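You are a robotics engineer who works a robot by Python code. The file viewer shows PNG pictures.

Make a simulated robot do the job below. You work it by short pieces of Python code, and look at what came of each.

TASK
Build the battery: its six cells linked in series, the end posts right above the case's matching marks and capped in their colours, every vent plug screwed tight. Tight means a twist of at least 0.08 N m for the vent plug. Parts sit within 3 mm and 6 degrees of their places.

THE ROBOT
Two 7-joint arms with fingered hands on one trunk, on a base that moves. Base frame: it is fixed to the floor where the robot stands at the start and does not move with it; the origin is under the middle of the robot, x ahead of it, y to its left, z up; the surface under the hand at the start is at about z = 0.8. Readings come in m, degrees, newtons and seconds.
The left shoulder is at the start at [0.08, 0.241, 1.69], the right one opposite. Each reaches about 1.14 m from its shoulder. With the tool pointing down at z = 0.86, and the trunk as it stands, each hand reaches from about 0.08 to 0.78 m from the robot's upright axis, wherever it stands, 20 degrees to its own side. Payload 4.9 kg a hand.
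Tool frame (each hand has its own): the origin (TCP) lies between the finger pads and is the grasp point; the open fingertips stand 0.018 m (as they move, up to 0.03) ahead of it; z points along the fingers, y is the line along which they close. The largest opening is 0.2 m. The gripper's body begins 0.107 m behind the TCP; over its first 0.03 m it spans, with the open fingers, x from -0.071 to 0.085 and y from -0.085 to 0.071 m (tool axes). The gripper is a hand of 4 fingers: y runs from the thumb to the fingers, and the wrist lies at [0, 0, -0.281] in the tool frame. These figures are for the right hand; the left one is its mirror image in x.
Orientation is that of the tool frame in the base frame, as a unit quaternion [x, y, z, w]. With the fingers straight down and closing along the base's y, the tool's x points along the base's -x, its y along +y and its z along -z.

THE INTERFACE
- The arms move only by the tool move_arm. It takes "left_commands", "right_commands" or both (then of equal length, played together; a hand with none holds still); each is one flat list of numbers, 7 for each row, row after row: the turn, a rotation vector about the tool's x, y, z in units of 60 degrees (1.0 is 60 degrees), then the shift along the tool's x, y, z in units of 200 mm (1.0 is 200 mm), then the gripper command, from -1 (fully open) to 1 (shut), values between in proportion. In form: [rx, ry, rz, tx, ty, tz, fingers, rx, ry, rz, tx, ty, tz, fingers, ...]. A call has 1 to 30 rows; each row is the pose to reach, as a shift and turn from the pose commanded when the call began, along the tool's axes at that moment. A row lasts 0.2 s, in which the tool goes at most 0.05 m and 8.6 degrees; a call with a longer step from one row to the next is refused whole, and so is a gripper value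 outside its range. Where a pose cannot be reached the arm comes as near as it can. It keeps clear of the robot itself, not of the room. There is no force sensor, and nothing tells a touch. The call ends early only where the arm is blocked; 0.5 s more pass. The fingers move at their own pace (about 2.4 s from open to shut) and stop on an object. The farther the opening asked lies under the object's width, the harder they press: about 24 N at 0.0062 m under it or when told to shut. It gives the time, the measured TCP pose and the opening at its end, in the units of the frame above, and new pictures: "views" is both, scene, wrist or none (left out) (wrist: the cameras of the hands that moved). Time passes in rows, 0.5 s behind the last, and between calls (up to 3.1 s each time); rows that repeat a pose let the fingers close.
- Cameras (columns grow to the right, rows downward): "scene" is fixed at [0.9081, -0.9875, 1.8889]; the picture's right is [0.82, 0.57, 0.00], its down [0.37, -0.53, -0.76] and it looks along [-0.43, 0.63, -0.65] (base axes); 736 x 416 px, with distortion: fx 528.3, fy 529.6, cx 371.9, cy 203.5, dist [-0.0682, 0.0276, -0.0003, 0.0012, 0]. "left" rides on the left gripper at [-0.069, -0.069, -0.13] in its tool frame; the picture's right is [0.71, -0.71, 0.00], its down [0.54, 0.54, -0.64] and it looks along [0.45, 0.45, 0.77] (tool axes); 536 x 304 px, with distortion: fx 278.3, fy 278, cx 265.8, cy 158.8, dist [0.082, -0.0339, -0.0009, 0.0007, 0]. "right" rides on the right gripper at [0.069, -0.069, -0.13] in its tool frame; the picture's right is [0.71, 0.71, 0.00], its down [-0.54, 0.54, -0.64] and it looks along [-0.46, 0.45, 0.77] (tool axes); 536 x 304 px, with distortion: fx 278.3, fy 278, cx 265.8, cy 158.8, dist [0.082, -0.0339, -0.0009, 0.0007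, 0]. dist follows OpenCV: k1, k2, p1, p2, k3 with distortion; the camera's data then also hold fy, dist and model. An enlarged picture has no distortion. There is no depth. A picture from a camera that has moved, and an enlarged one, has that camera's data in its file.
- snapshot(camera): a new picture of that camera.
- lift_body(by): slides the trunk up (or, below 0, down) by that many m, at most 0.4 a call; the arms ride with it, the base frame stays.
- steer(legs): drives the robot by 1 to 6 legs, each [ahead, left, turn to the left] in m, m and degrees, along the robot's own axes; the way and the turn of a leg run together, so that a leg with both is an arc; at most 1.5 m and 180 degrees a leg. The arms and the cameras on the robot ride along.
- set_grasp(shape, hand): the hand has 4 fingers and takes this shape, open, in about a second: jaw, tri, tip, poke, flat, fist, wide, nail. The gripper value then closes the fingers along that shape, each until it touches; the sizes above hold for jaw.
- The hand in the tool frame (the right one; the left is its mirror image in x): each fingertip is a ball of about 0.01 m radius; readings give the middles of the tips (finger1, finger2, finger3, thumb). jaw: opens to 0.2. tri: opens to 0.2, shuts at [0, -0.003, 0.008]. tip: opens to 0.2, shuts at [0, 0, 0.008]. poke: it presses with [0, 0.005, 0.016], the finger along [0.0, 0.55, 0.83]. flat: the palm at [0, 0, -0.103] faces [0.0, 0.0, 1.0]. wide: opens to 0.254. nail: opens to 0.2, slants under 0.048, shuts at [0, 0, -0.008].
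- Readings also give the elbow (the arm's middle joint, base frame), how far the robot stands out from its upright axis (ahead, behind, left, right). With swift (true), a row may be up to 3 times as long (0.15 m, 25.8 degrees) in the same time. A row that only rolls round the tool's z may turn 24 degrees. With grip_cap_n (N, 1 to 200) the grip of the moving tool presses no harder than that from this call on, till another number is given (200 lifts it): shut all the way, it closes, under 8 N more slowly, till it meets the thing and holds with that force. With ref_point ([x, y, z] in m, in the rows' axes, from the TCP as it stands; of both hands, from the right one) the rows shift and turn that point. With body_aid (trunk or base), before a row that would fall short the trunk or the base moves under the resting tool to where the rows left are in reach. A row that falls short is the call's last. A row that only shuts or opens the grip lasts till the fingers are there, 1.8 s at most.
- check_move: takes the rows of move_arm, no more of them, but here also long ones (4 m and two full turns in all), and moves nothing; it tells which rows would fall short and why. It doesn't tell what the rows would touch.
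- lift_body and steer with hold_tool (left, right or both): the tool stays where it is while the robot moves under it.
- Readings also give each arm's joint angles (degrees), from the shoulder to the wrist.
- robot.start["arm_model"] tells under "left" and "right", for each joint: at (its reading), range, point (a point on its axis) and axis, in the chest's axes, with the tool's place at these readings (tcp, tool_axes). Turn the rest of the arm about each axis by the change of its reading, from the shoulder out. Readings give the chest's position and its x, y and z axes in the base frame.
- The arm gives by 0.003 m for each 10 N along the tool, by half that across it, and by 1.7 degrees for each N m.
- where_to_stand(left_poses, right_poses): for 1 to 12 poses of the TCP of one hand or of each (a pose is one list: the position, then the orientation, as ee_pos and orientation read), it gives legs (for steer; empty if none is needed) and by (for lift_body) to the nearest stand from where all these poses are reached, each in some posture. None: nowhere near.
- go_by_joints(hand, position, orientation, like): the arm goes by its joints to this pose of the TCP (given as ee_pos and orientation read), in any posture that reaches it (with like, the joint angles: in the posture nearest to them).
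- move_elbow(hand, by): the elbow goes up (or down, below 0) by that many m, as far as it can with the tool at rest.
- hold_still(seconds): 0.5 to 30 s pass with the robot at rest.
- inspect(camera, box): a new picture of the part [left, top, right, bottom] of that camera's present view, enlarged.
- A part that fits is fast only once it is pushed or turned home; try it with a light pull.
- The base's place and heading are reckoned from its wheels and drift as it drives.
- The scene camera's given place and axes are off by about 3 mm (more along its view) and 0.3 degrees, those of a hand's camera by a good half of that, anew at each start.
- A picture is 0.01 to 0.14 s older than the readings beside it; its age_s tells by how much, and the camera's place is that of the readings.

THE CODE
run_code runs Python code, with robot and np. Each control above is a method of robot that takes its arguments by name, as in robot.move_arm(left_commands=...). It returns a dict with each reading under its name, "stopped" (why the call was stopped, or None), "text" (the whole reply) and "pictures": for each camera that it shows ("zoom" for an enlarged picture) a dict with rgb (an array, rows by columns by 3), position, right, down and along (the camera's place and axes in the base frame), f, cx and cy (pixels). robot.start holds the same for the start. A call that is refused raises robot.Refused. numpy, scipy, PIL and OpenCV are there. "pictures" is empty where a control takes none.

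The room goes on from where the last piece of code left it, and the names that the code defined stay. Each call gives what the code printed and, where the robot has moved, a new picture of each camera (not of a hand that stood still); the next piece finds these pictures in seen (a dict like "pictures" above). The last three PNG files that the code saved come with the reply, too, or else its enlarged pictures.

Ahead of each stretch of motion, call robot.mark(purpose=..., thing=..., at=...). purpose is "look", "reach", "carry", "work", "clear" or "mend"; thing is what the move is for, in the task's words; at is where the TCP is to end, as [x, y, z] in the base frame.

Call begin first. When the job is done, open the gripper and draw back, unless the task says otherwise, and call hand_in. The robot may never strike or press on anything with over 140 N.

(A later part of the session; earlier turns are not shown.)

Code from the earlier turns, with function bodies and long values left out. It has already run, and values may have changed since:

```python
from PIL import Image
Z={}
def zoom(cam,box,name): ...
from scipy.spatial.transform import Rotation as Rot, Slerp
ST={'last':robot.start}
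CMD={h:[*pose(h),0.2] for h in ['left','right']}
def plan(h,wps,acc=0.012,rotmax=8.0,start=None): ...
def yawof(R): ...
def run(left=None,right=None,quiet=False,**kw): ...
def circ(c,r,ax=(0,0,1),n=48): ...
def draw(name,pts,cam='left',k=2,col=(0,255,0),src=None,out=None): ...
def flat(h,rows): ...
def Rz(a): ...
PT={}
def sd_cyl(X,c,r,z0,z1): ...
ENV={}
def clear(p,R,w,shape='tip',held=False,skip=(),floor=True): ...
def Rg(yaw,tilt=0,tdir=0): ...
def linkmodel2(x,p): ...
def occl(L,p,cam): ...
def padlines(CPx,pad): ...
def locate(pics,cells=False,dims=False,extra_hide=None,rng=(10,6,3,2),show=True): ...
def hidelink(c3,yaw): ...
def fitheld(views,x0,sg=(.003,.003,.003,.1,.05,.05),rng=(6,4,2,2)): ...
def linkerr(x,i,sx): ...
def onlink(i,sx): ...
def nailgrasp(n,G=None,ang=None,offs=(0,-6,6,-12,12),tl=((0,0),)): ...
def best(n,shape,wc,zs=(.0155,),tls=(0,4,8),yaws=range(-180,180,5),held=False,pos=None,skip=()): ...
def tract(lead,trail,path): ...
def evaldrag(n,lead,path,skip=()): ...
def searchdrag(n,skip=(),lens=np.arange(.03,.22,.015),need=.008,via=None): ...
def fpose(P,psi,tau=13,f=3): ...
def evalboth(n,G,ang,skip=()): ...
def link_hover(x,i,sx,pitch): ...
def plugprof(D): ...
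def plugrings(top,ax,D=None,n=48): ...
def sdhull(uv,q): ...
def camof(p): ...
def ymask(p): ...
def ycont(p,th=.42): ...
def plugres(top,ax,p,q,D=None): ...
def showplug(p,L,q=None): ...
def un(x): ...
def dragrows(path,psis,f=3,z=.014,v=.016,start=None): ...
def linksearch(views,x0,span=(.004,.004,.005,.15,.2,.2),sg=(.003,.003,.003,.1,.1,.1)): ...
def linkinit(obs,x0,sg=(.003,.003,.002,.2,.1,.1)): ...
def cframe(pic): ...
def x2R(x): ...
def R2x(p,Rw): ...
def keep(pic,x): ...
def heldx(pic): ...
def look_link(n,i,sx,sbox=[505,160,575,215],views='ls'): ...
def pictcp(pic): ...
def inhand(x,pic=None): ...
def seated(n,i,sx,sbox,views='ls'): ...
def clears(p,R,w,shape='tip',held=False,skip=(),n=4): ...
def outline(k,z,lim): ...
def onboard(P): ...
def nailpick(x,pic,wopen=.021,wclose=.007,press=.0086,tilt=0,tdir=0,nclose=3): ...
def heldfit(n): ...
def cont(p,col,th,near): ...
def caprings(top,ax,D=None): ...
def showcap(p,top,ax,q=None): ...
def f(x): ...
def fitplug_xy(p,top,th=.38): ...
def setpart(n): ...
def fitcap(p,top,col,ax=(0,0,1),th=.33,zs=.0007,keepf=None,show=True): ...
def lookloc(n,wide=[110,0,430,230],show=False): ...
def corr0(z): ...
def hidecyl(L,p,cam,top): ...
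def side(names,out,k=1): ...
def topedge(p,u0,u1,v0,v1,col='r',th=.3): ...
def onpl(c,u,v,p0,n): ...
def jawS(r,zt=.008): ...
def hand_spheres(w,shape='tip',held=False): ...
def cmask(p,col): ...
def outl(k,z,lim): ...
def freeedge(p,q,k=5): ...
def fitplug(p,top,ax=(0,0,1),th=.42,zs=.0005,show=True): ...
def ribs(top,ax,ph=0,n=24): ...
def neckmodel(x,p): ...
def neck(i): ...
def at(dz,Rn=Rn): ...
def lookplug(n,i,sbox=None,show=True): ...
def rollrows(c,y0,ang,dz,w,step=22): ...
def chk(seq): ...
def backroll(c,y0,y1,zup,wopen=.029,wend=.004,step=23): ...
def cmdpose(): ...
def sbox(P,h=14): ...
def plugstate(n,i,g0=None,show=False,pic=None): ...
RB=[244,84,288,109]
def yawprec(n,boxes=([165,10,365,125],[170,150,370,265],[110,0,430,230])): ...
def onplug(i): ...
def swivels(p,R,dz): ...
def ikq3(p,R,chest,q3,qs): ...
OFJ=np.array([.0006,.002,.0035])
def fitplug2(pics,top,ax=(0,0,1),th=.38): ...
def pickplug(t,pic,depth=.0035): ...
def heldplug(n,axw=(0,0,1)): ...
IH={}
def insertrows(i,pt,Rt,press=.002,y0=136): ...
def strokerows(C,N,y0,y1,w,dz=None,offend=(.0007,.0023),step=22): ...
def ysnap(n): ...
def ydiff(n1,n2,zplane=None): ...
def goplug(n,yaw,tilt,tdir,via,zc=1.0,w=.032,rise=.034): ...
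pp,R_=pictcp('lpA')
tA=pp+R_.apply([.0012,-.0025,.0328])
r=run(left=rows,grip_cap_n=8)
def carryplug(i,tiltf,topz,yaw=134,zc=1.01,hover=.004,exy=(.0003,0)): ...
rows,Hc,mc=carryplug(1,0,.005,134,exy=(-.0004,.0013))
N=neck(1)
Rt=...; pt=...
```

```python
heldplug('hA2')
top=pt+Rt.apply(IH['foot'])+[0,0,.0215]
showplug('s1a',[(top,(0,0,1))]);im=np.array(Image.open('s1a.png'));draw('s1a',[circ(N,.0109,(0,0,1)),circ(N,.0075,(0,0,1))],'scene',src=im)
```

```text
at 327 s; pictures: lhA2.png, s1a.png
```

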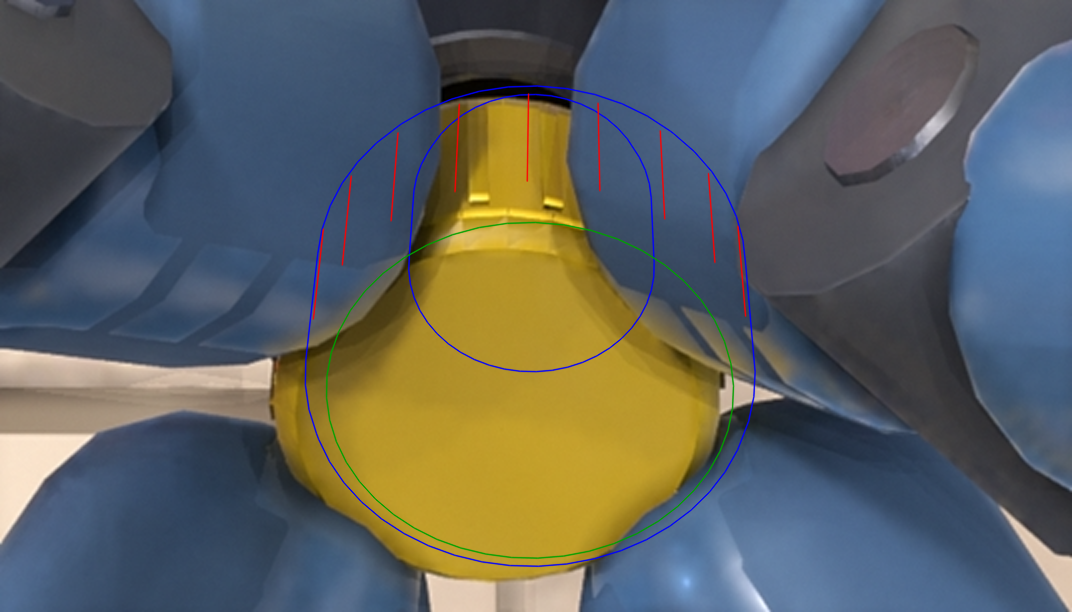

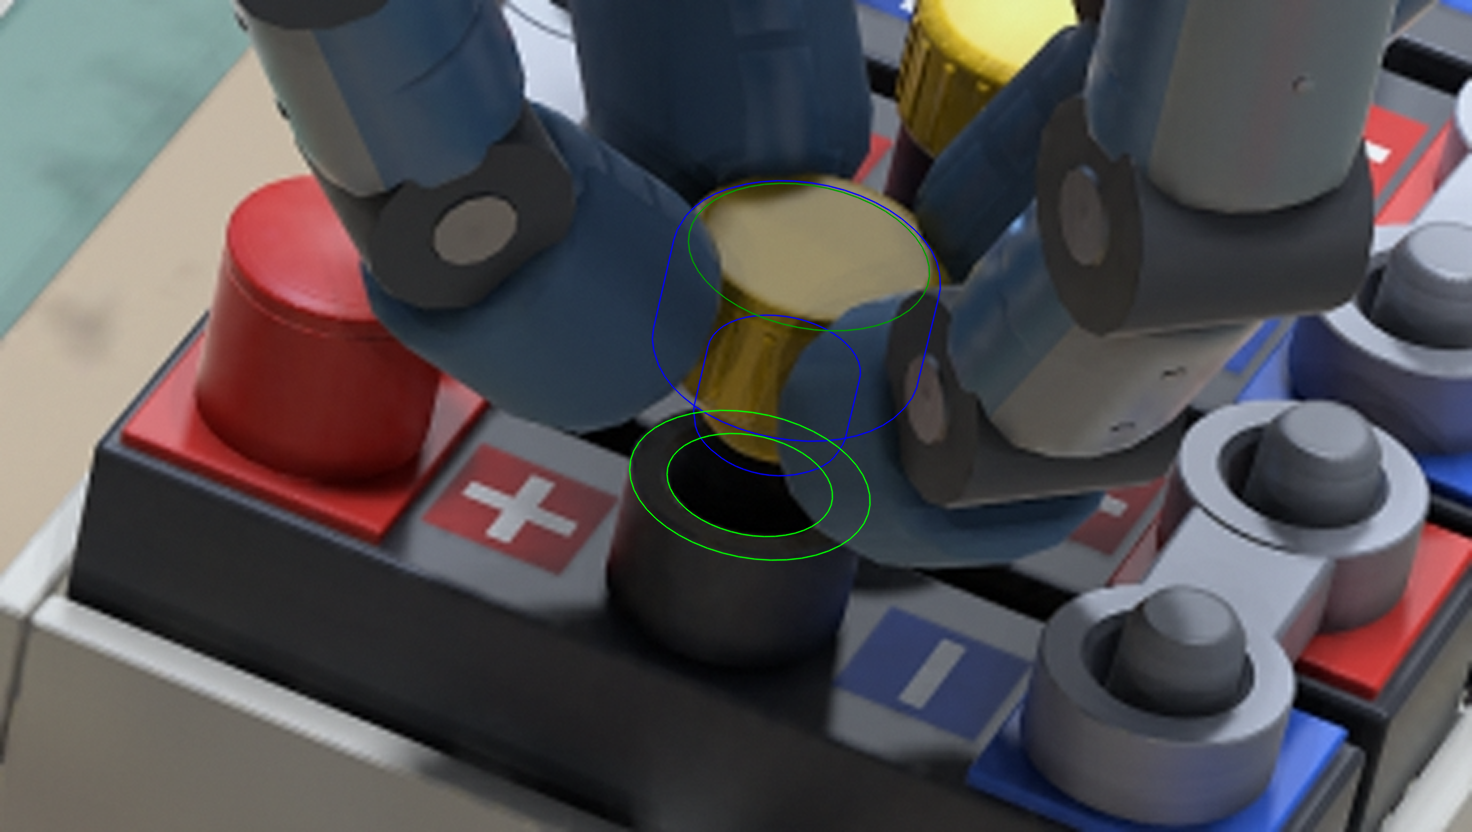

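```python
IH['topz']=.0043;IH['foot']=np.array([-.00065,.0005,.0043+.0215])
print(((pt+Rt.apply(IH['foot'])-N)*1000).round(1))
rows,C,off=insertrows(1,pt,Rt,press=.0015,y0=136)
rows=[(p+[0,.0003,.0002],R_,w_) for p,R_,w_ in rows];C=rows[-1][0].copy()
print(off,[np.round(p,4) for p,_,_ in rows])
r=run(left=rows,grip_cap_n=10)
print(np.round(np.array(r['left_fingertips'])*1000,1))
pt,Rt=lookloc('1b');print(pt,CMD['left'][0]-pt,yawof(Rt),'foot-neck',((pt+Rt.apply(IH['foot'])-N)*1000).round(1));plugstate('1b',1);heldplug('hA3')
```

```text
[0.5 2.1 5.5]
[0.0003 0.0008 0.0027] [array([0.6135, 0.1878, 0.976 ]), array([0.6135, 0.1878, 0.9737]), array([0.6135, 0.1878, 0.9712]), array([0.6135, 0.1878, 0.9692]), array([0.6127, 0.1879, 0.9692])]
t 328.9 left [0.6142 0.1879 0.9691] yaw 135.80 err mm [ 1.5 -0.  -0.1] deg [ 0.06 -0.15 -0.2 ] w 0.0219 q [-53.9, 74.8, 119.2, 98.7, -68.2, -64.8, 172.0] stopped None
[[-20.   -0.2   7.2]
 [ -0.8  20.5   6.9]
 [ 19.4   0.2   6.9]
 [  0.2 -18.1   6.5]]
locate n 146 med 0.21 cam [ 0.  -0.1  2.5] [ 0.    0.04 -0.06]
[0.6131 0.1869 0.9676] [-0.0004  0.0011  0.0016] 135.9210705744517 foot-neck [-0.1  0.1 -2.7]
1b cell 1 gap mm 7.25 rib phase 3.4 amp 1.6
at 329 s; pictures: scene, left, lb1b.png, sp1b.png, lhA3.png
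```

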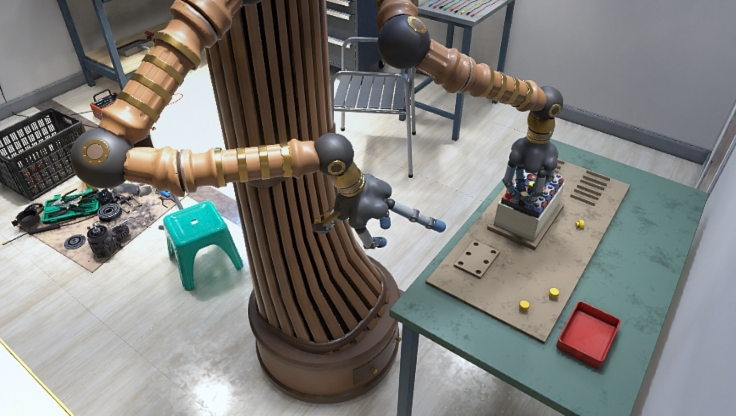

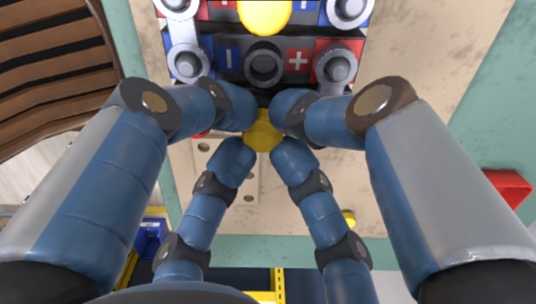

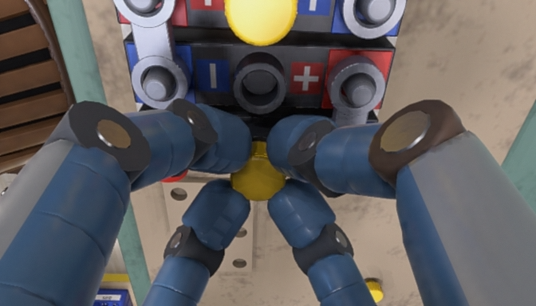

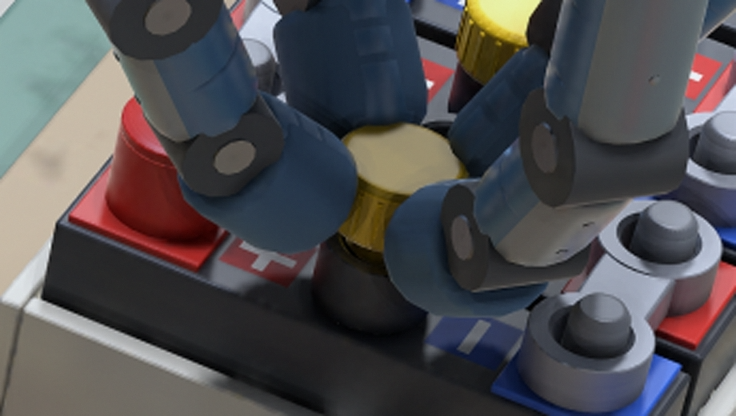

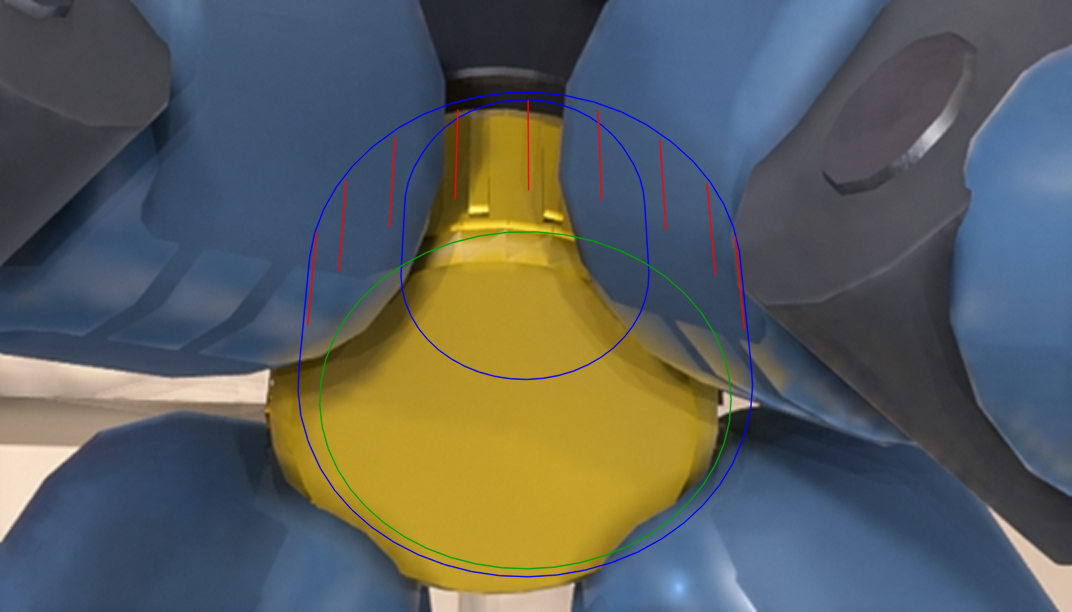

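```python
robot.mark(purpose='work',thing='vent plug of cell 1',at=[float(v) for v in C-[0,0,.0015]])
rows=strokerows(C,N,136,-240,.013,dz=-.0014,offend=(.0003,.0016))
r=run(left=rows,grip_cap_n=10)
print(np.round(np.array(r['left_fingertips'])*1000,1))
pt,Rt=lookloc('1c');print(pt,CMD['left'][0]-pt,yawof(Rt));plugstate('1c',1);heldplug('hA4')
```

```text
t 333.2 left [0.6123 0.1881 0.9666] yaw 119.84 err mm [-0.4 -0.4 -1.2] deg [ 0.14 -0.21 -0.16] w 0.0211 q [-47.7, 16.4, 51.3, 98.7, -13.4, -108.2, -157.0] stopped None
[[-18.8   0.1   7.3]
 [ -0.8  20.5   6.9]
 [ 19.2  -1.3   6.8]
 [  0.2 -18.1   6.5]]
locate n 140 med 0.23 cam [0.3 0.9 0.7] [-0.05  0.03 -0.53]
[0.6125 0.1865 0.9651] [0.0002 0.002  0.0027] 120.18700894762569
1c cell 1 gap mm 3.85 rib phase 12.6 amp 4.1
at 333 s; pictures: scene, left, lb1c.png, sp1c.png, lhA4.png
```

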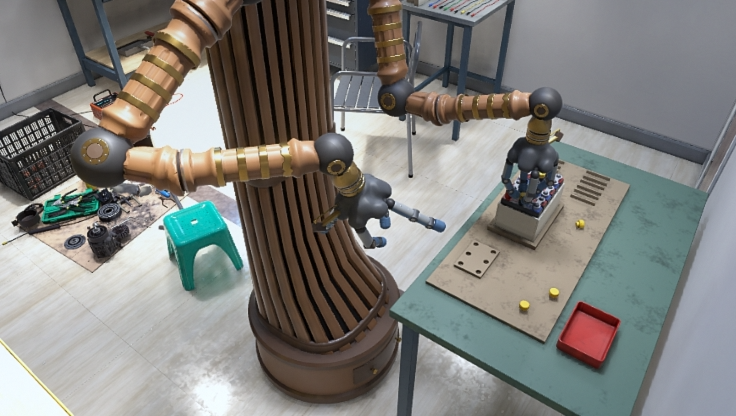

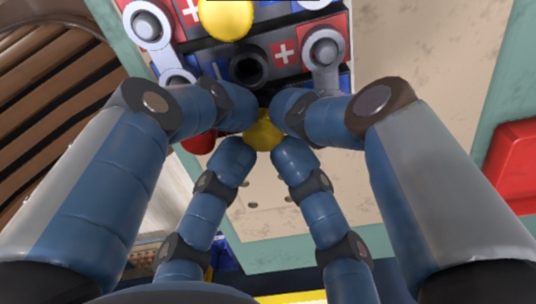

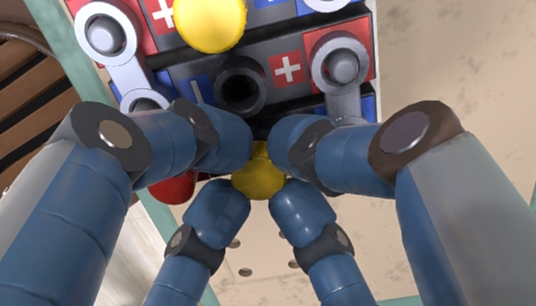

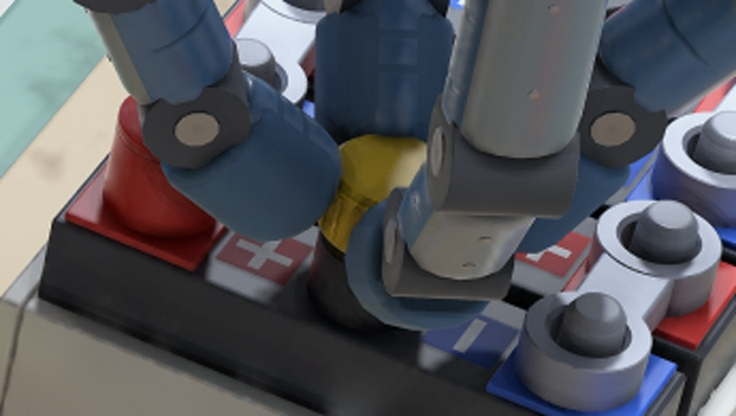

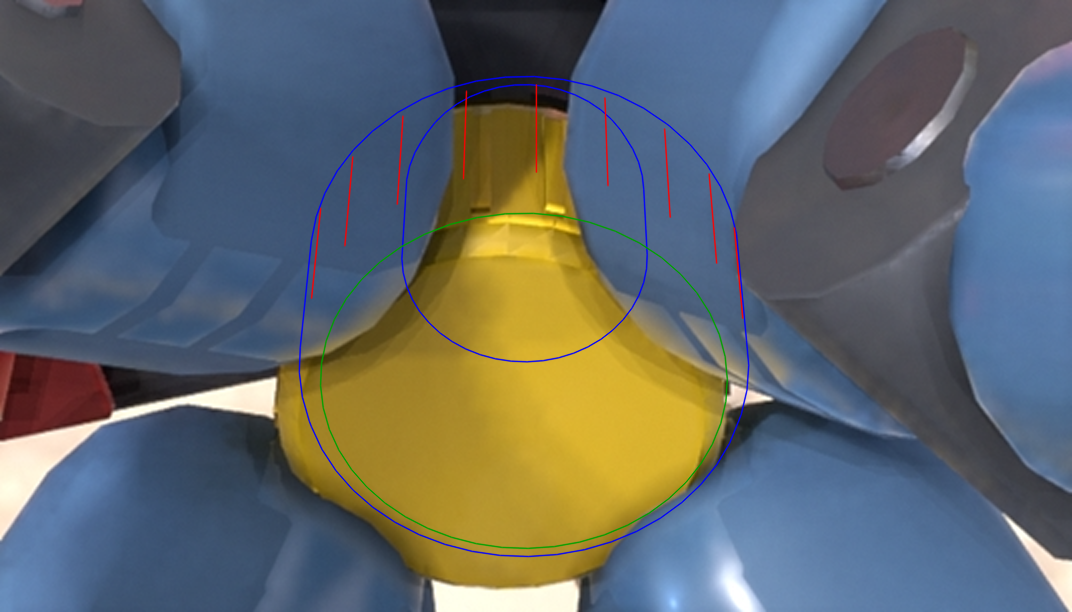

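```python
c=CMD['left'][0].copy();top1=.9605
ENV['plug1']=lambda X:sd_cyl(X,neck(1),.0122,.9445,top1)
zup=top1+.018+.0035+.003
rb=backroll(c,-240,136,zup,wopen=.028)
rows=[(c,Rg(-240),.028),(c+[0,0,.004],Rg(-238),.028)]+[(np.r_[p[:2],max(p[2],c[2]+.004+.005*(k+1)) if k<2 else p[2]],R_,w_) for k,(p,R_,w_) in enumerate(rb)]
P1=np.r_[c[:2],top1+.018+.0035-.005]
rows+=[(np.r_[c[:2],zup-.004],Rg(136),.004),(P1,Rg(136),.004)]
print([(round(yawof(R_)),round(p[2],4),round(w_,3),clear(p-OFJ,R_,w_,'jaw')[:2]) for p,R_,w_ in rows])
```

```text
[(120, np.float64(0.9678), 0.028, (0.0013, 'plug1')), (122, np.float64(0.9718), 0.028, (0.0013, 'plug1')), (131, np.float64(0.9768), 0.028, (0.0023, 'plug1')), (153, np.float64(0.9818), 0.028, (0.0049, 'plug1')), (175, np.float64(0.9807), 0.028, (0.0043, 'plug1')), (-163, np.float64(0.985), 0.028, (0.0073, 'plug1')), (-140, np.float64(0.985), 0.02, (0.0049, 'plug1')), (-118, np.float64(0.985), 0.012, (0.0034, 'plug1')), (-96, np.float64(0.985), 0.004, (0.003, 'plug1')), (-74, np.float64(0.985), 0.004, (0.003, 'plug1')), (-52, np.float64(0.985), 0.004, (0.003, 'plug1')), (-30, np.float64(0.985), 0.004, (0.003, 'plug1')), (-8, np.float64(0.985), 0.004, (0.003, 'plug1')), (14, np.float64(0.985), 0.004, (0.003, 'plug1')), (36, np.float64(0.985), 0.004, (0.003, 'plug1')), (59, np.float64(0.985), 0.004, (0.003, 'plug1')), (81, np.float64(0.985), 0.004, (0.003, 'plug1')), (103, np.float64(0.985), 0.004, (0.003, 'plug1')), (125, np.float64(0.985), 0.004, (0.003, 'plug1')), (136, np.float64(0.985), 0.004, (0.003, 'plug1')), (136, np.float64(0.981), 0.004, (-0.001, 'plug1')), (136, np.float64(0.977), 0.004, (-0.005, 'plug1'))]
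at 333 s; pictures: none, as the robot has not moved
```

```python
zz=np.maximum.accumulate([p[2] for p,_,_ in rows[:-2]])
rows=[(np.r_[p[:2],z],R_,w_) for (p,R_,w_),z in zip(rows[:-2],zz)]+rows[-2:]
robot.mark(purpose='reach',thing='vent plug of cell 1',at=[float(v) for v in P1])
r=run(left=rows,swift=True)
print(np.round(np.array(r['left_fingertips'])*1000,1))
pt,Rt=lookloc('1d');print(pt,CMD['left'][0]-pt,yawof(Rt),((pt-N)*1000).round(1));plugstate('1d',1);zoom('left',RB,'lr1d')
```

```text
t 338.7 left [0.6129 0.1872 0.9785] yaw 136.21 err mm [ 0.2 -1.3  1.5] deg [-0.09 -0.21  0.21] w 0.0037 q [-54.4, 75.3, 118.4, 99.9, -68.5, -65.8, 172.2] stopped None
[[-13.4   0.2   8.6]
 [ -0.2  12.3   9.6]
 [ 13.6   0.1   8. ]
 [ -0.5 -11.4   8.8]]
locate n 183 med 0.22 cam [-0.1  0.9  2.1] [-0.01  0.04 -0.06]
[0.6116 0.1862 0.9776] [ 0.0011  0.0023 -0.0006] 136.2787383946163 [-0.8 -0.7 33. ]
1d cell 1 gap mm 4.0 rib phase 12.9 amp 1.5
at 339 s; pictures: scene, left, lb1d.png, sp1d.png, lr1d.png
```

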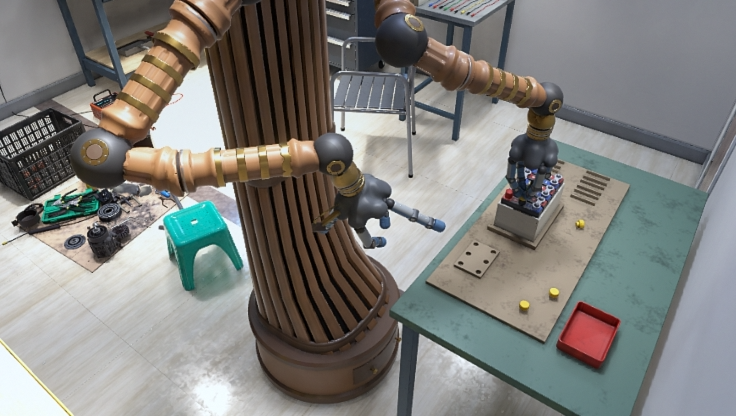

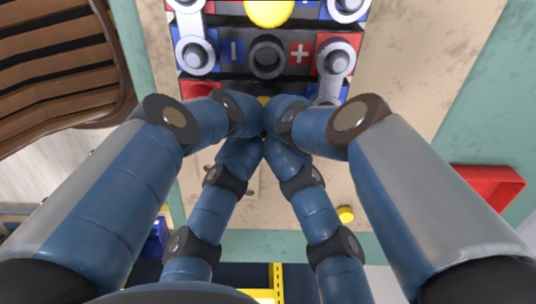

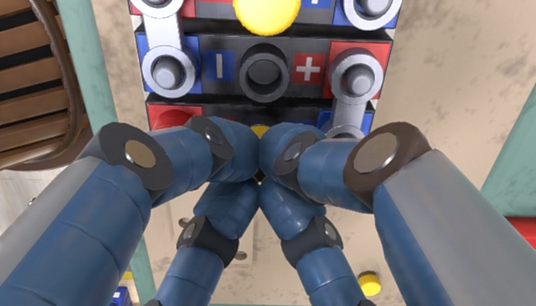

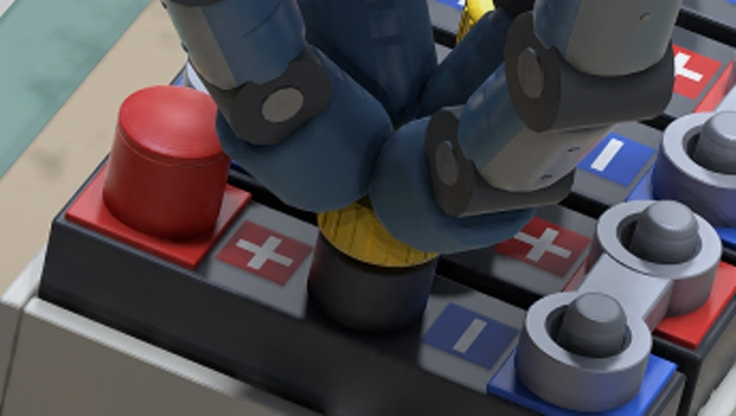

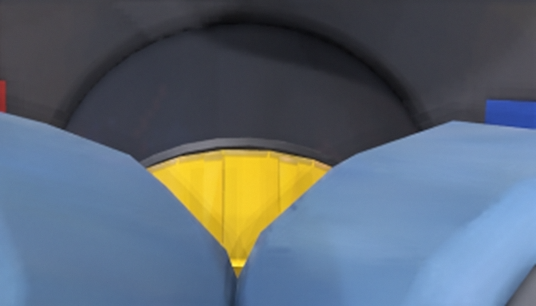

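```python
def pressstroke(C,N,y0,y1,dz0,dz1,offend=(.0006,.0021),w=.004):
    rr=strokerows(C,N,y0,y1,w,dz=dz1,offend=offend)
    return [(p+[0,0,dz0*min(1,(k+1)/2)],R_,w_) for k,(p,R_,w_) in enumerate(rr)]
rows=pressstroke(P1,N,136,-242,-.0015,-.003-.001)
robot.mark(purpose='work',thing='vent plug of cell 1',at=[float(v) for v in rows[-1][0]])
r=run(left=rows)
print(np.round(np.array(r['left_fingertips'])*1000,1))
pt,Rt=lookloc('1e');print(pt,CMD['left'][0]-pt,yawof(Rt),((pt-N)*1000).round(1));plugstate('1e',1);zoom('left',RB,'lr1e');side(['lr1d','lr1e'],'cmp')
```

```text
t 343.1 left [0.6127 0.1873 0.974 ] yaw 118.56 err mm [-0.3 -1.7  2.5] deg [0.06 0.1  0.56] w 0.005 q [-46.4, 16.8, 49.9, 99.3, -13.4, -109.6, -158.4] stopped None
[[-13.1   2.9   8.7]
 [  3.   13.4   9.3]
 [ 13.   -1.8   8.7]
 [  0.  -12.8   9.4]]
locate n 172 med 0.24 cam [0.6 0.3 0.1] [-0.01  0.09 -0.54]
[0.6121 0.1865 0.9745] [ 0.0009  0.0025 -0.003 ] 118.87870073006496 [-0.3 -0.4 30. ]
1e cell 1 gap mm 1.25 rib phase 10.3 amp 0.7
at 343 s; pictures: scene, left, sp1e.png, lr1e.png, cmp.png
```

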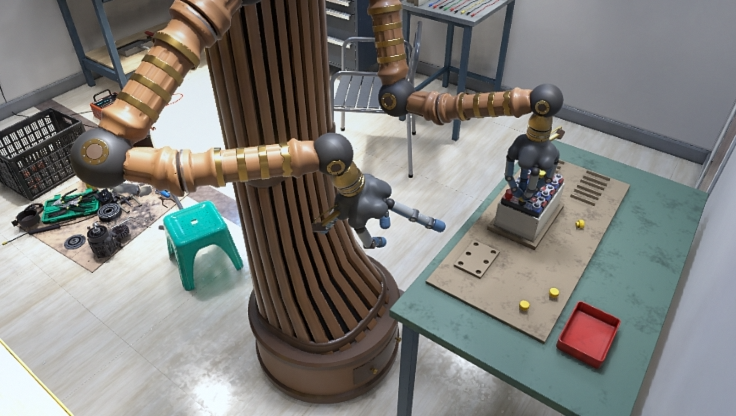

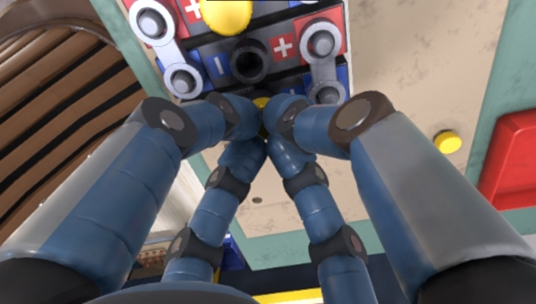

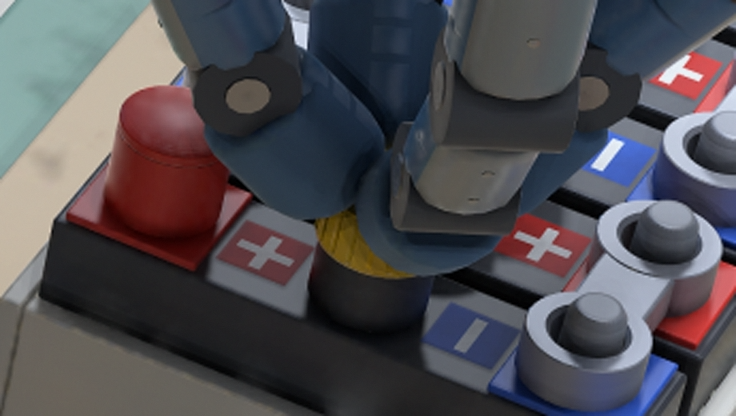

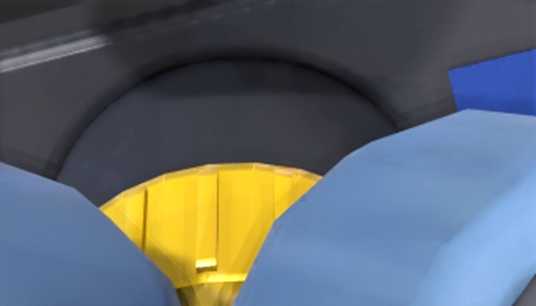

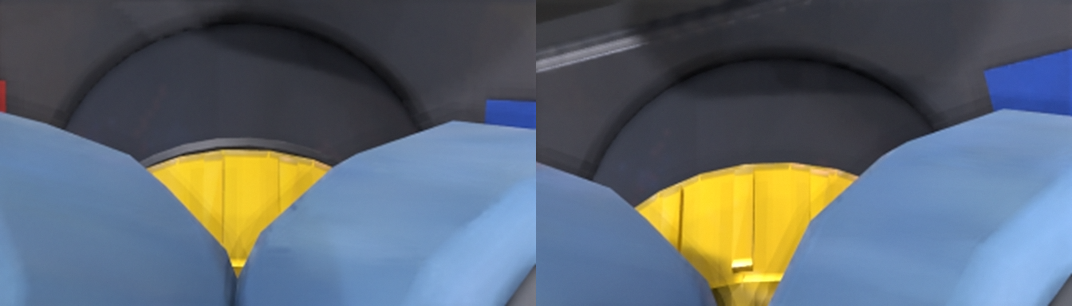

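```python
onplug(1)
N2=neck(2)
for y in (140,134,128,122):
    print(y,[clears(np.r_[N2[:2],.9685],Rg(y),w,'jaw',False,['neck2'],n=2) for w in (.020,.027)])
for tl in (4,5,6):
    rows,TB,RBp,mc=goplug('Bp',50,tl,155,via=-242,rise=.02)
    print(robot.check_move(left_commands=flat('left',rows[1::1][-29:]+[(TB-[0,0,.002],RBp,.032)]))['text'][:400])
```

```text
140 [[(-0.3, 'plug1', 'f2s2'), (-0.2, 'plug3', 'f4s2')], [(-0.9, 'plug1', 'f2s2'), (-0.7, 'plug3', 'f4s2')]]
134 [[(1.1, 'plug3', 'f1s2'), (1.5, 'plug1', 'f3s2')], [(0.9, 'plug3', 'f1s2'), (1.3, 'plug1', 'f3s2')]]
128 [[(-0.8, 'plug3', 'f1s2'), (-0.5, 'plug1', 'f3s2')], [(-1.5, 'plug3', 'f1s2'), (-1.1, 'plug1', 'f3s2')]]
122 [[(-2.7, 'plug3', 'f1s2'), (-2.3, 'plug1', 'f3s2')], [(-3.7, 'plug3', 'f1s2'), (-3.3, 'plug1', 'f3s2')]]
20 (0.006, 'plug1') [0.006, 0.0136, 0.0157, 0.0226, 0.0304, 0.0389, 0.0548, 0.0776, 0.089, 0.1052, 0.1265, 0.1377, 0.1282, 0.1174, 0.1045, 0.0928, 0.0832, 0.0693, 0.0543, 0.0477] [123, 135, 151, 170, -172, -154, -135, -117, -98, -80, -61, -43, -25, -6, 12, 31, 46, 50, 50, 50]
every row is in reach
left fingertips at the last pose, as now bent (base frame): [[0.749, -0.054, 0.83], [0.731, -0.06, 0.829], [0.736, -0.078, 0.829], [0.753, -0.075, 0.831]]
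20 (0.006, 'plug1') [0.006, 0.0136, 0.0157, 0.0226, 0.0303, 0.0388, 0.0546, 0.0773, 0.0885, 0.1045, 0.1256, 0.1381, 0.1285, 0.1176, 0.1048, 0.093, 0.0833, 0.0694, 0.0544, 0.0478] [123, 135, 151, 170, -172, -154, -135, -117, -98, -80, -61, -43, -25, -6, 12, 31, 46, 50, 50, 50]
every row is in reach
left fingertips at the last pose, as now bent (base frame): [[0.749, -0.054, 0.83], [0.731, -0.06, 0.828], [0.736, -0.078, 0.829], [0.753, -0.075, 0.831]]
20 (0.006, 'plug1') [0.006, 0.0136, 0.0156, 0.0226, 0.0303, 0.0386, 0.0543, 0.0771, 0.088, 0.1038, 0.1246, 0.1384, 0.1287, 0.1178, 0.1051, 0.0932, 0.0835, 0.0695, 0.0545, 0.0479] [123, 135, 151, 170, -172, -154, -135, -117, -98, -80, -61, -43, -25, -6, 12, 31, 46, 50, 50, 50]
every row is in reach
left fingertips at the last pose, as now bent (base frame): [[0.749, -0.054, 0.83], [0.731, -0.06, 0.828], [0.736, -0.078, 0.829], [0.753, -0.075, 0.831]]
at 343 s; pictures: scene
```

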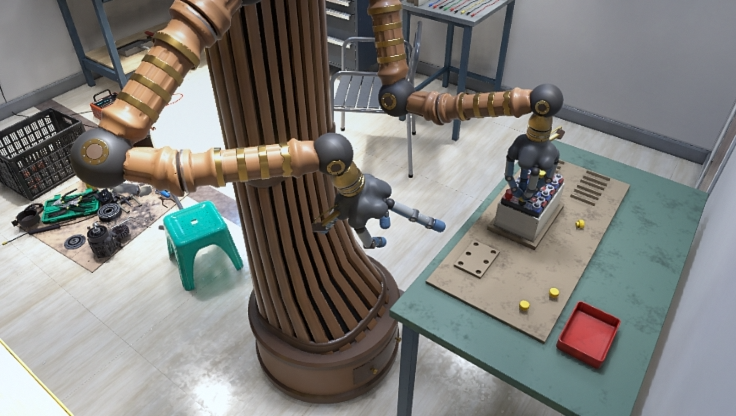

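```python
import io,contextlib
for n,yw,td in (('Bp',50,155),('Cp',45,163)):
  for tl in (0,1.5,3,4.5):
    with contextlib.redirect_stdout(io.StringIO()): rows,T_,R_,mc=goplug(n,yw,tl,td,via=-242,rise=.02)
    out=[]
    for ex in (0,.005,.01):
        d=np.r_[-np.cos(np.radians(td)),-np.sin(np.radians(td)),0]*ex
        t=robot.check_move(left_commands=flat('left',rows+[(T_-[0,0,.002]+d,R_,.032)]))['text'];out.append(t[:110].split('\n')[0])
    print(n,tl,out)
print(ST['last']['trunk travel left (down, up)'],ST['last']['chest position'])
```

```text
Bp 0 ['every row is in reach', 'every row is in reach', 'left hand would fall short: row 21 (row 21: the arm is stretched; short by 0.004 m and 0.0 degrees; the last p']
Bp 1.5 ['every row is in reach', 'every row is in reach', 'every row is in reach']
Bp 3 ['every row is in reach', 'every row is in reach', 'every row is in reach']
Bp 4.5 ['every row is in reach', 'every row is in reach', 'every row is in reach']
Cp 0 ['left hand would fall short: row 21 (row 21: the arm is stretched; short by 0.013 m and 0.0 degrees; the last p', 'left hand would fall short: row 21 (row 21: the arm is stretched; short by 0.018 m and 0.0 degrees; the last p', 'left hand would fall short: row 21 (row 21: the arm is stretched; short by 0.021 m and 0.0 degrees; the last p']
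Cp 1.5 ['every row is in reach', 'left hand would fall short: row 21 (row 21: the arm is stretched; short by 0.008 m and 0.0 degrees; the last p', 'left hand would fall short: row 21 (row 21: the arm is stretched; short by 0.012 m and 0.0 degrees; the last p']
Cp 3 ['every row is in reach', 'every row is in reach', 'left hand would fall short: row 21 (row 21: the arm is stretched; short by 0.004 m and 0.0 degrees; the last p']
Cp 4.5 ['every row is in reach', 'every row is in reach', 'every row is in reach']
[-0.593, 0.247] [0.0027, -0.0023, 1.5747]
at 343 s; pictures: scene
```

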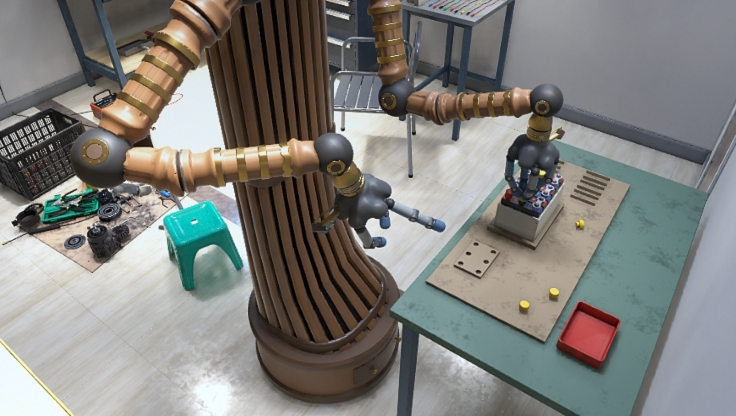

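```python
rows,TB,RBp,mc=goplug('Bp',45,3,155,via=-242,rise=.02)
robot.mark(purpose='reach',thing='vent plug',at=[float(v) for v in TB])
run(left=rows,swift=True,grip_cap_n=8)
zoom('left',[205,60,335,190],'lpB');tB=fitplug('lpB',PT['Bp'],zs=.00005)
tB2=fitplug('lpB',PT['Bp'],zs=.01,show=False);plugstate('1f',1)
```

```text
20 (0.0057, 'plug1') [0.0057, 0.0136, 0.0157, 0.0227, 0.0306, 0.0391, 0.0548, 0.0787, 0.0905, 0.1064, 0.1271, 0.1369, 0.1272, 0.1162, 0.1045, 0.0928, 0.0832, 0.0693, 0.0549, 0.0485] [123, 135, 150, 169, -173, -155, -137, -119, -100, -82, -64, -46, -28, -10, 9, 27, 41, 45, 45, 45]
t 347.5 left [ 0.7407 -0.0687  0.868 ] yaw 45.25 err mm [-0.1 -4.1 -3. ] deg [ 0.19 -0.08  0.29] w 0.0332 q [-50.2, 57.7, 92.9, 44.7, -66.4, -62.8, 134.4] stopped None
plug [ 0.7437 -0.0663  0.835 ] rel [  2.5   1.2 -33. ] tool [-1.9  0.7 33.1] pictcp-cmd [ 0.6 -1.7 -0.4] n 99 med 0.45
plug [ 0.7421 -0.0666  0.8319] rel [  0.9   0.9 -36. ] tool [-0.5  1.7 36. ] pictcp-cmd [ 0.6 -1.7 -0.4] n 99 med 0.17
1f cell 1 gap mm 6.75 rib phase 18.3 amp 0.2
at 348 s; pictures: scene, left, lpB.png, sp1f.png
```

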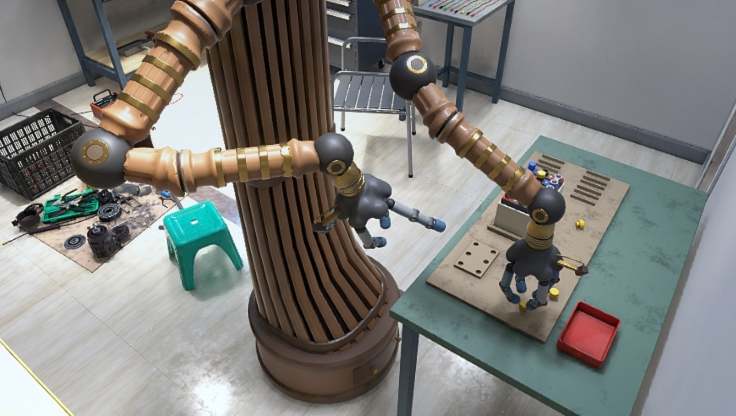

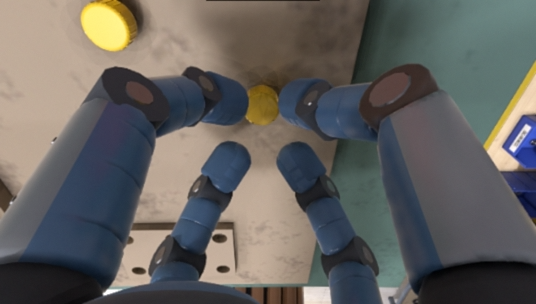

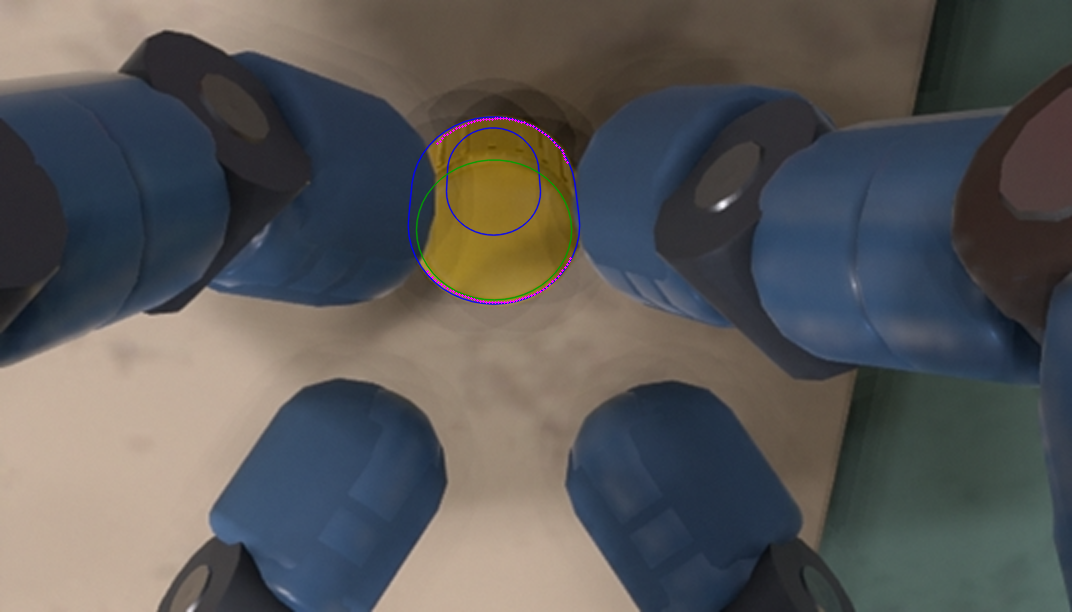

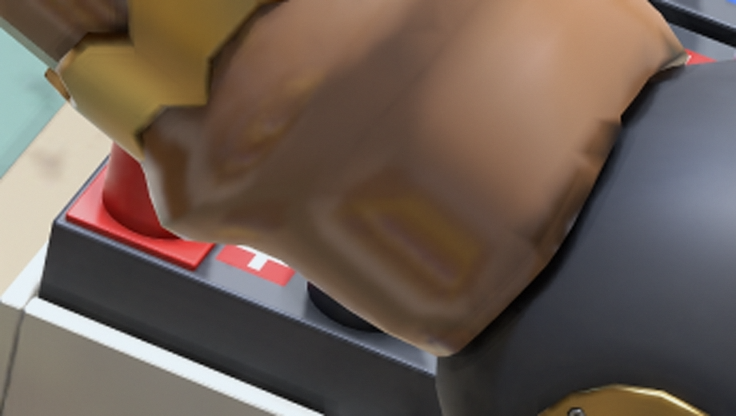

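```python
rows=pickplug(tB,'lpB',.0026)
rows=[(p+[0,-.001,0],R_,w_) for p,R_,w_ in rows]
nd=len(rows)-5
r=run(left=rows[:nd],grip_cap_n=8)
zoom('left',[225,85,305,165],'lpB2');tB3=fitplug('lpB2',tB,zs=.00005)
```

```text
shift [  2.1   1.4 -27.6]
t 348.7 left [ 0.7462 -0.067   0.8403] yaw 45.25 err mm [ 3.3 -2.7 -3. ] deg [ 0.19 -0.08  0.29] w 0.0332 q [-45.2, 56.1, 90.6, 35.7, -67.9, -59.6, 138.8] stopped None
plug [ 0.7428 -0.0671  0.8334] rel [-1.6 -0.6 -5.6] tool [1.7 1.  5.6] pictcp-cmd [ 1.7 -1.1 -1.7] n 373 med 0.8
at 349 s; pictures: scene, left, lpB2.png
```

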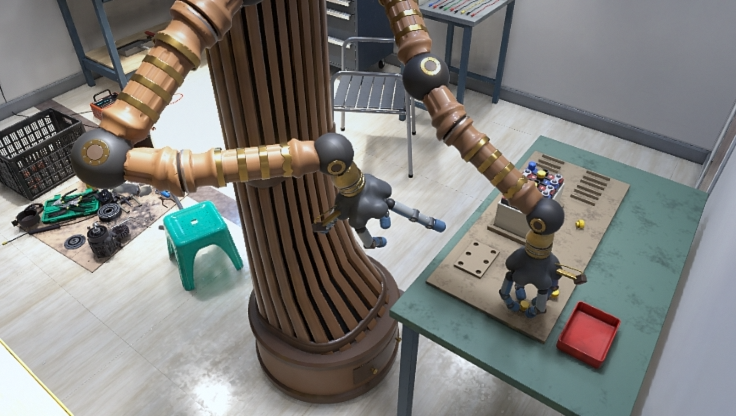

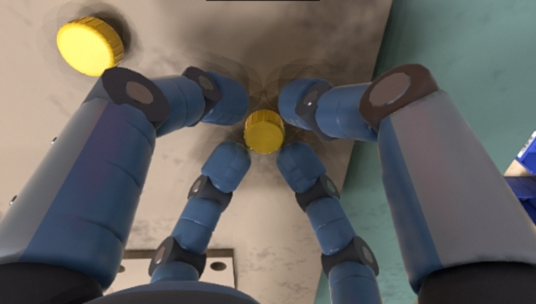

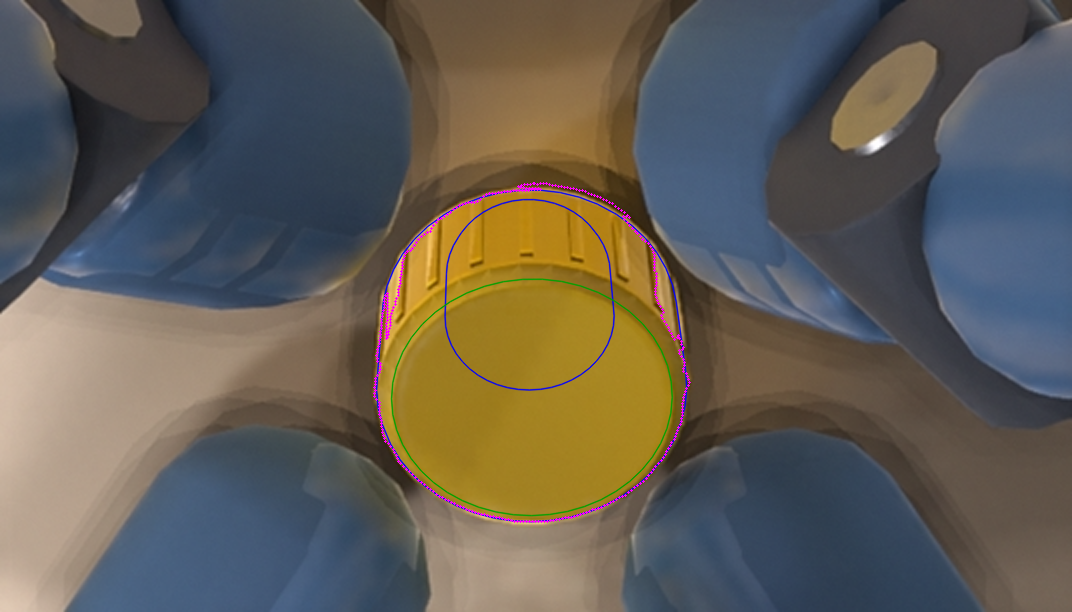

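```python
c,R,w=CMD['left'];T=c+[-.0015,.0004,.0004];up=R.apply([0,0,-1])
r=run(left=[(T,R,.030),(T,R,.013),(T,R,.013),(T,R,.013)]+[(T+[0,0,dz],R,.013) for dz in (.005,.014)],grip_cap_n=8);ENV.pop('Bp')
print(np.round(np.array(r['left_fingertips'])*1000,1))
heldplug('hB')
```

```text
t 351.2 left [ 0.7412 -0.0647  0.856 ] yaw 45.04 err mm [-0.2 -0.8 -1.7] deg [ 0.13 -0.23  0.08] w 0.021 q [-48.7, 56.6, 91.7, 42.2, -65.8, -61.7, 135.4] stopped None
[[-19.6  -0.4   7.6]
 [  0.1  20.3   8.6]
 [ 18.5   0.4   6.2]
 [ -0.1 -19.7   7.8]]
at 351 s; pictures: scene, left, lhB.png
```

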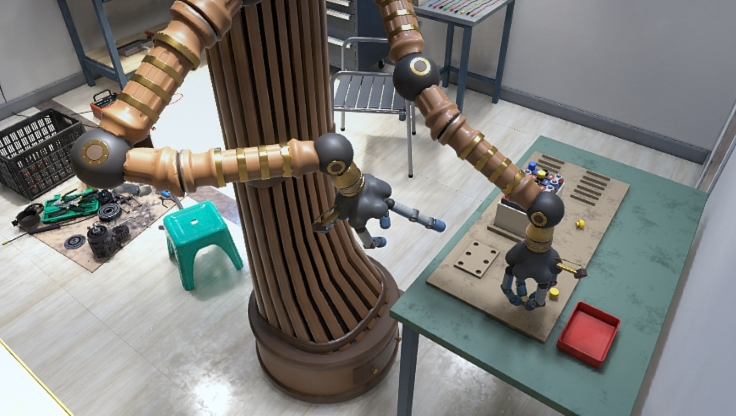

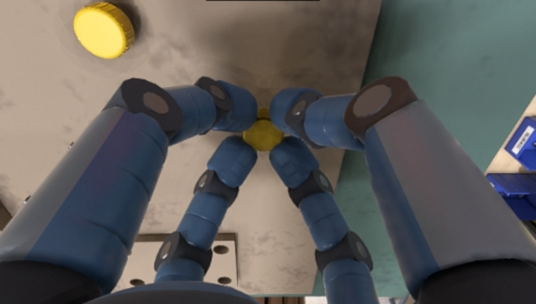

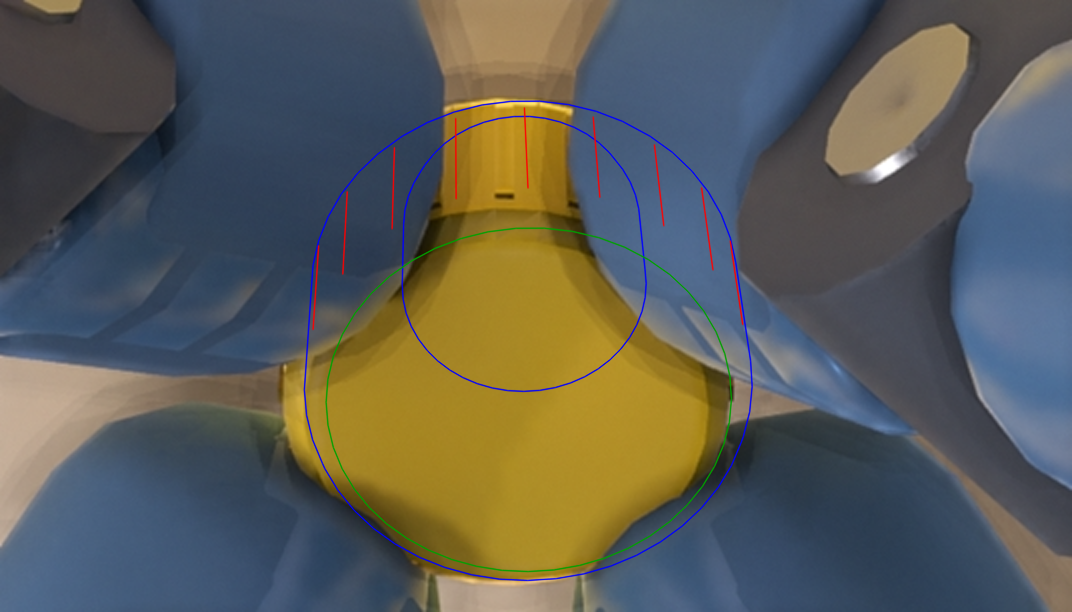

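```python
rows,Hc,mc=carryplug(2,1,.0048,134.5,exy=(-.0002,0))
N=neck(2);Rend=rows[-1][1]
for y in (133,134,135,136):
    R_=Rz(y-134.5)*Rend if callable(globals().get('Rz')) else Rend
    p=N+[0,0,-.0025]-R_.apply(IH['foot']);print(y,[clears(p,R_,w,'jaw',False,['neck2'],n=2) for w in (.020,.026)])
if mc>.003:
    robot.mark(purpose='carry',thing='vent plug',at=[float(v) for v in Hc-[0,0,.007]])
    run(left=rows,swift=True)
    print(np.round(np.array(ST['last']['left_fingertips'])*1000,1))
    pt,Rt=lookloc('2a');print(pt,CMD['left'][0]-pt,yawof(Rt),'foot-neck',((pt+Rt.apply(IH['foot'])-N)*1000).round(1));zoom('scene',sbox(N+[0,0,.008],26),'s2a')
    ax=Rt.apply(IH['axt']);top=pt+Rt.apply(IH['foot'])+ax*.0215;print(ax)
    showplug('s2a',[(top,ax)]);im=np.array(Image.open('s2a.png'));draw('s2a',[circ(N,.0109,(0,0,1)),circ(N,.0075,(0,0,1))],'scene',src=im);heldplug('hB2')
```

```text
15 (0.0038, 'plug1') [0.075, 0.076, 0.087, 0.112, 0.138, 0.153, 0.128, 0.094, 0.059, 0.031, 0.01, 0.01, 0.015, 0.006, -0.002]
133 [[(0.9, 'plug1', 'f3s2'), (0.9, 'plug3', 'f1s2')], [(0.6, 'plug3', 'f1s2'), (0.7, 'plug1', 'f3s2')]]
134 [[(1.0, 'plug1', 'f2s2'), (1.2, 'plug3', 'f1s2')], [(1.0, 'plug1', 'f2s2'), (1.0, 'plug3', 'f1s2')]]
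135 [[(0.7, 'plug1', 'f2s2'), (1.5, 'plug3', 'f1s2')], [(0.6, 'plug1', 'f2s2'), (1.3, 'plug3', 'f1s2')]]
136 [[(0.3, 'plug1', 'f2s2'), (1.5, 'plug3', 'f4s2')], [(0.2, 'plug1', 'f2s2'), (1.3, 'plug3', 'f4s2')]]
t 354.6 left [0.614  0.2197 0.9753] yaw 134.28 err mm [ 0.6 -1.4 -3. ] deg [ 0.11 -0.01 -0.19] w 0.021 q [-56.9, 67.1, 112.2, 100.8, -62.7, -71.4, 172.3] stopped None
[[-19.4   0.1   7.2]
 [  0.7  18.5   7.1]
 [ 18.5   0.4   6.2]
 [ -0.1 -19.7   7.8]]
locate n 164 med 0.27 cam [0.  0.1 1.4] [ 0.01  0.22 -0.29]
[0.6126 0.2187 0.9752] [0.0008 0.0024 0.0032] 134.81008046643117 foot-neck [-0.2 -0.4  4.3]
[0.0007 0.0013 1.    ]
at 355 s; pictures: scene, left, lb2a.png, s2a.png, lhB2.png
```

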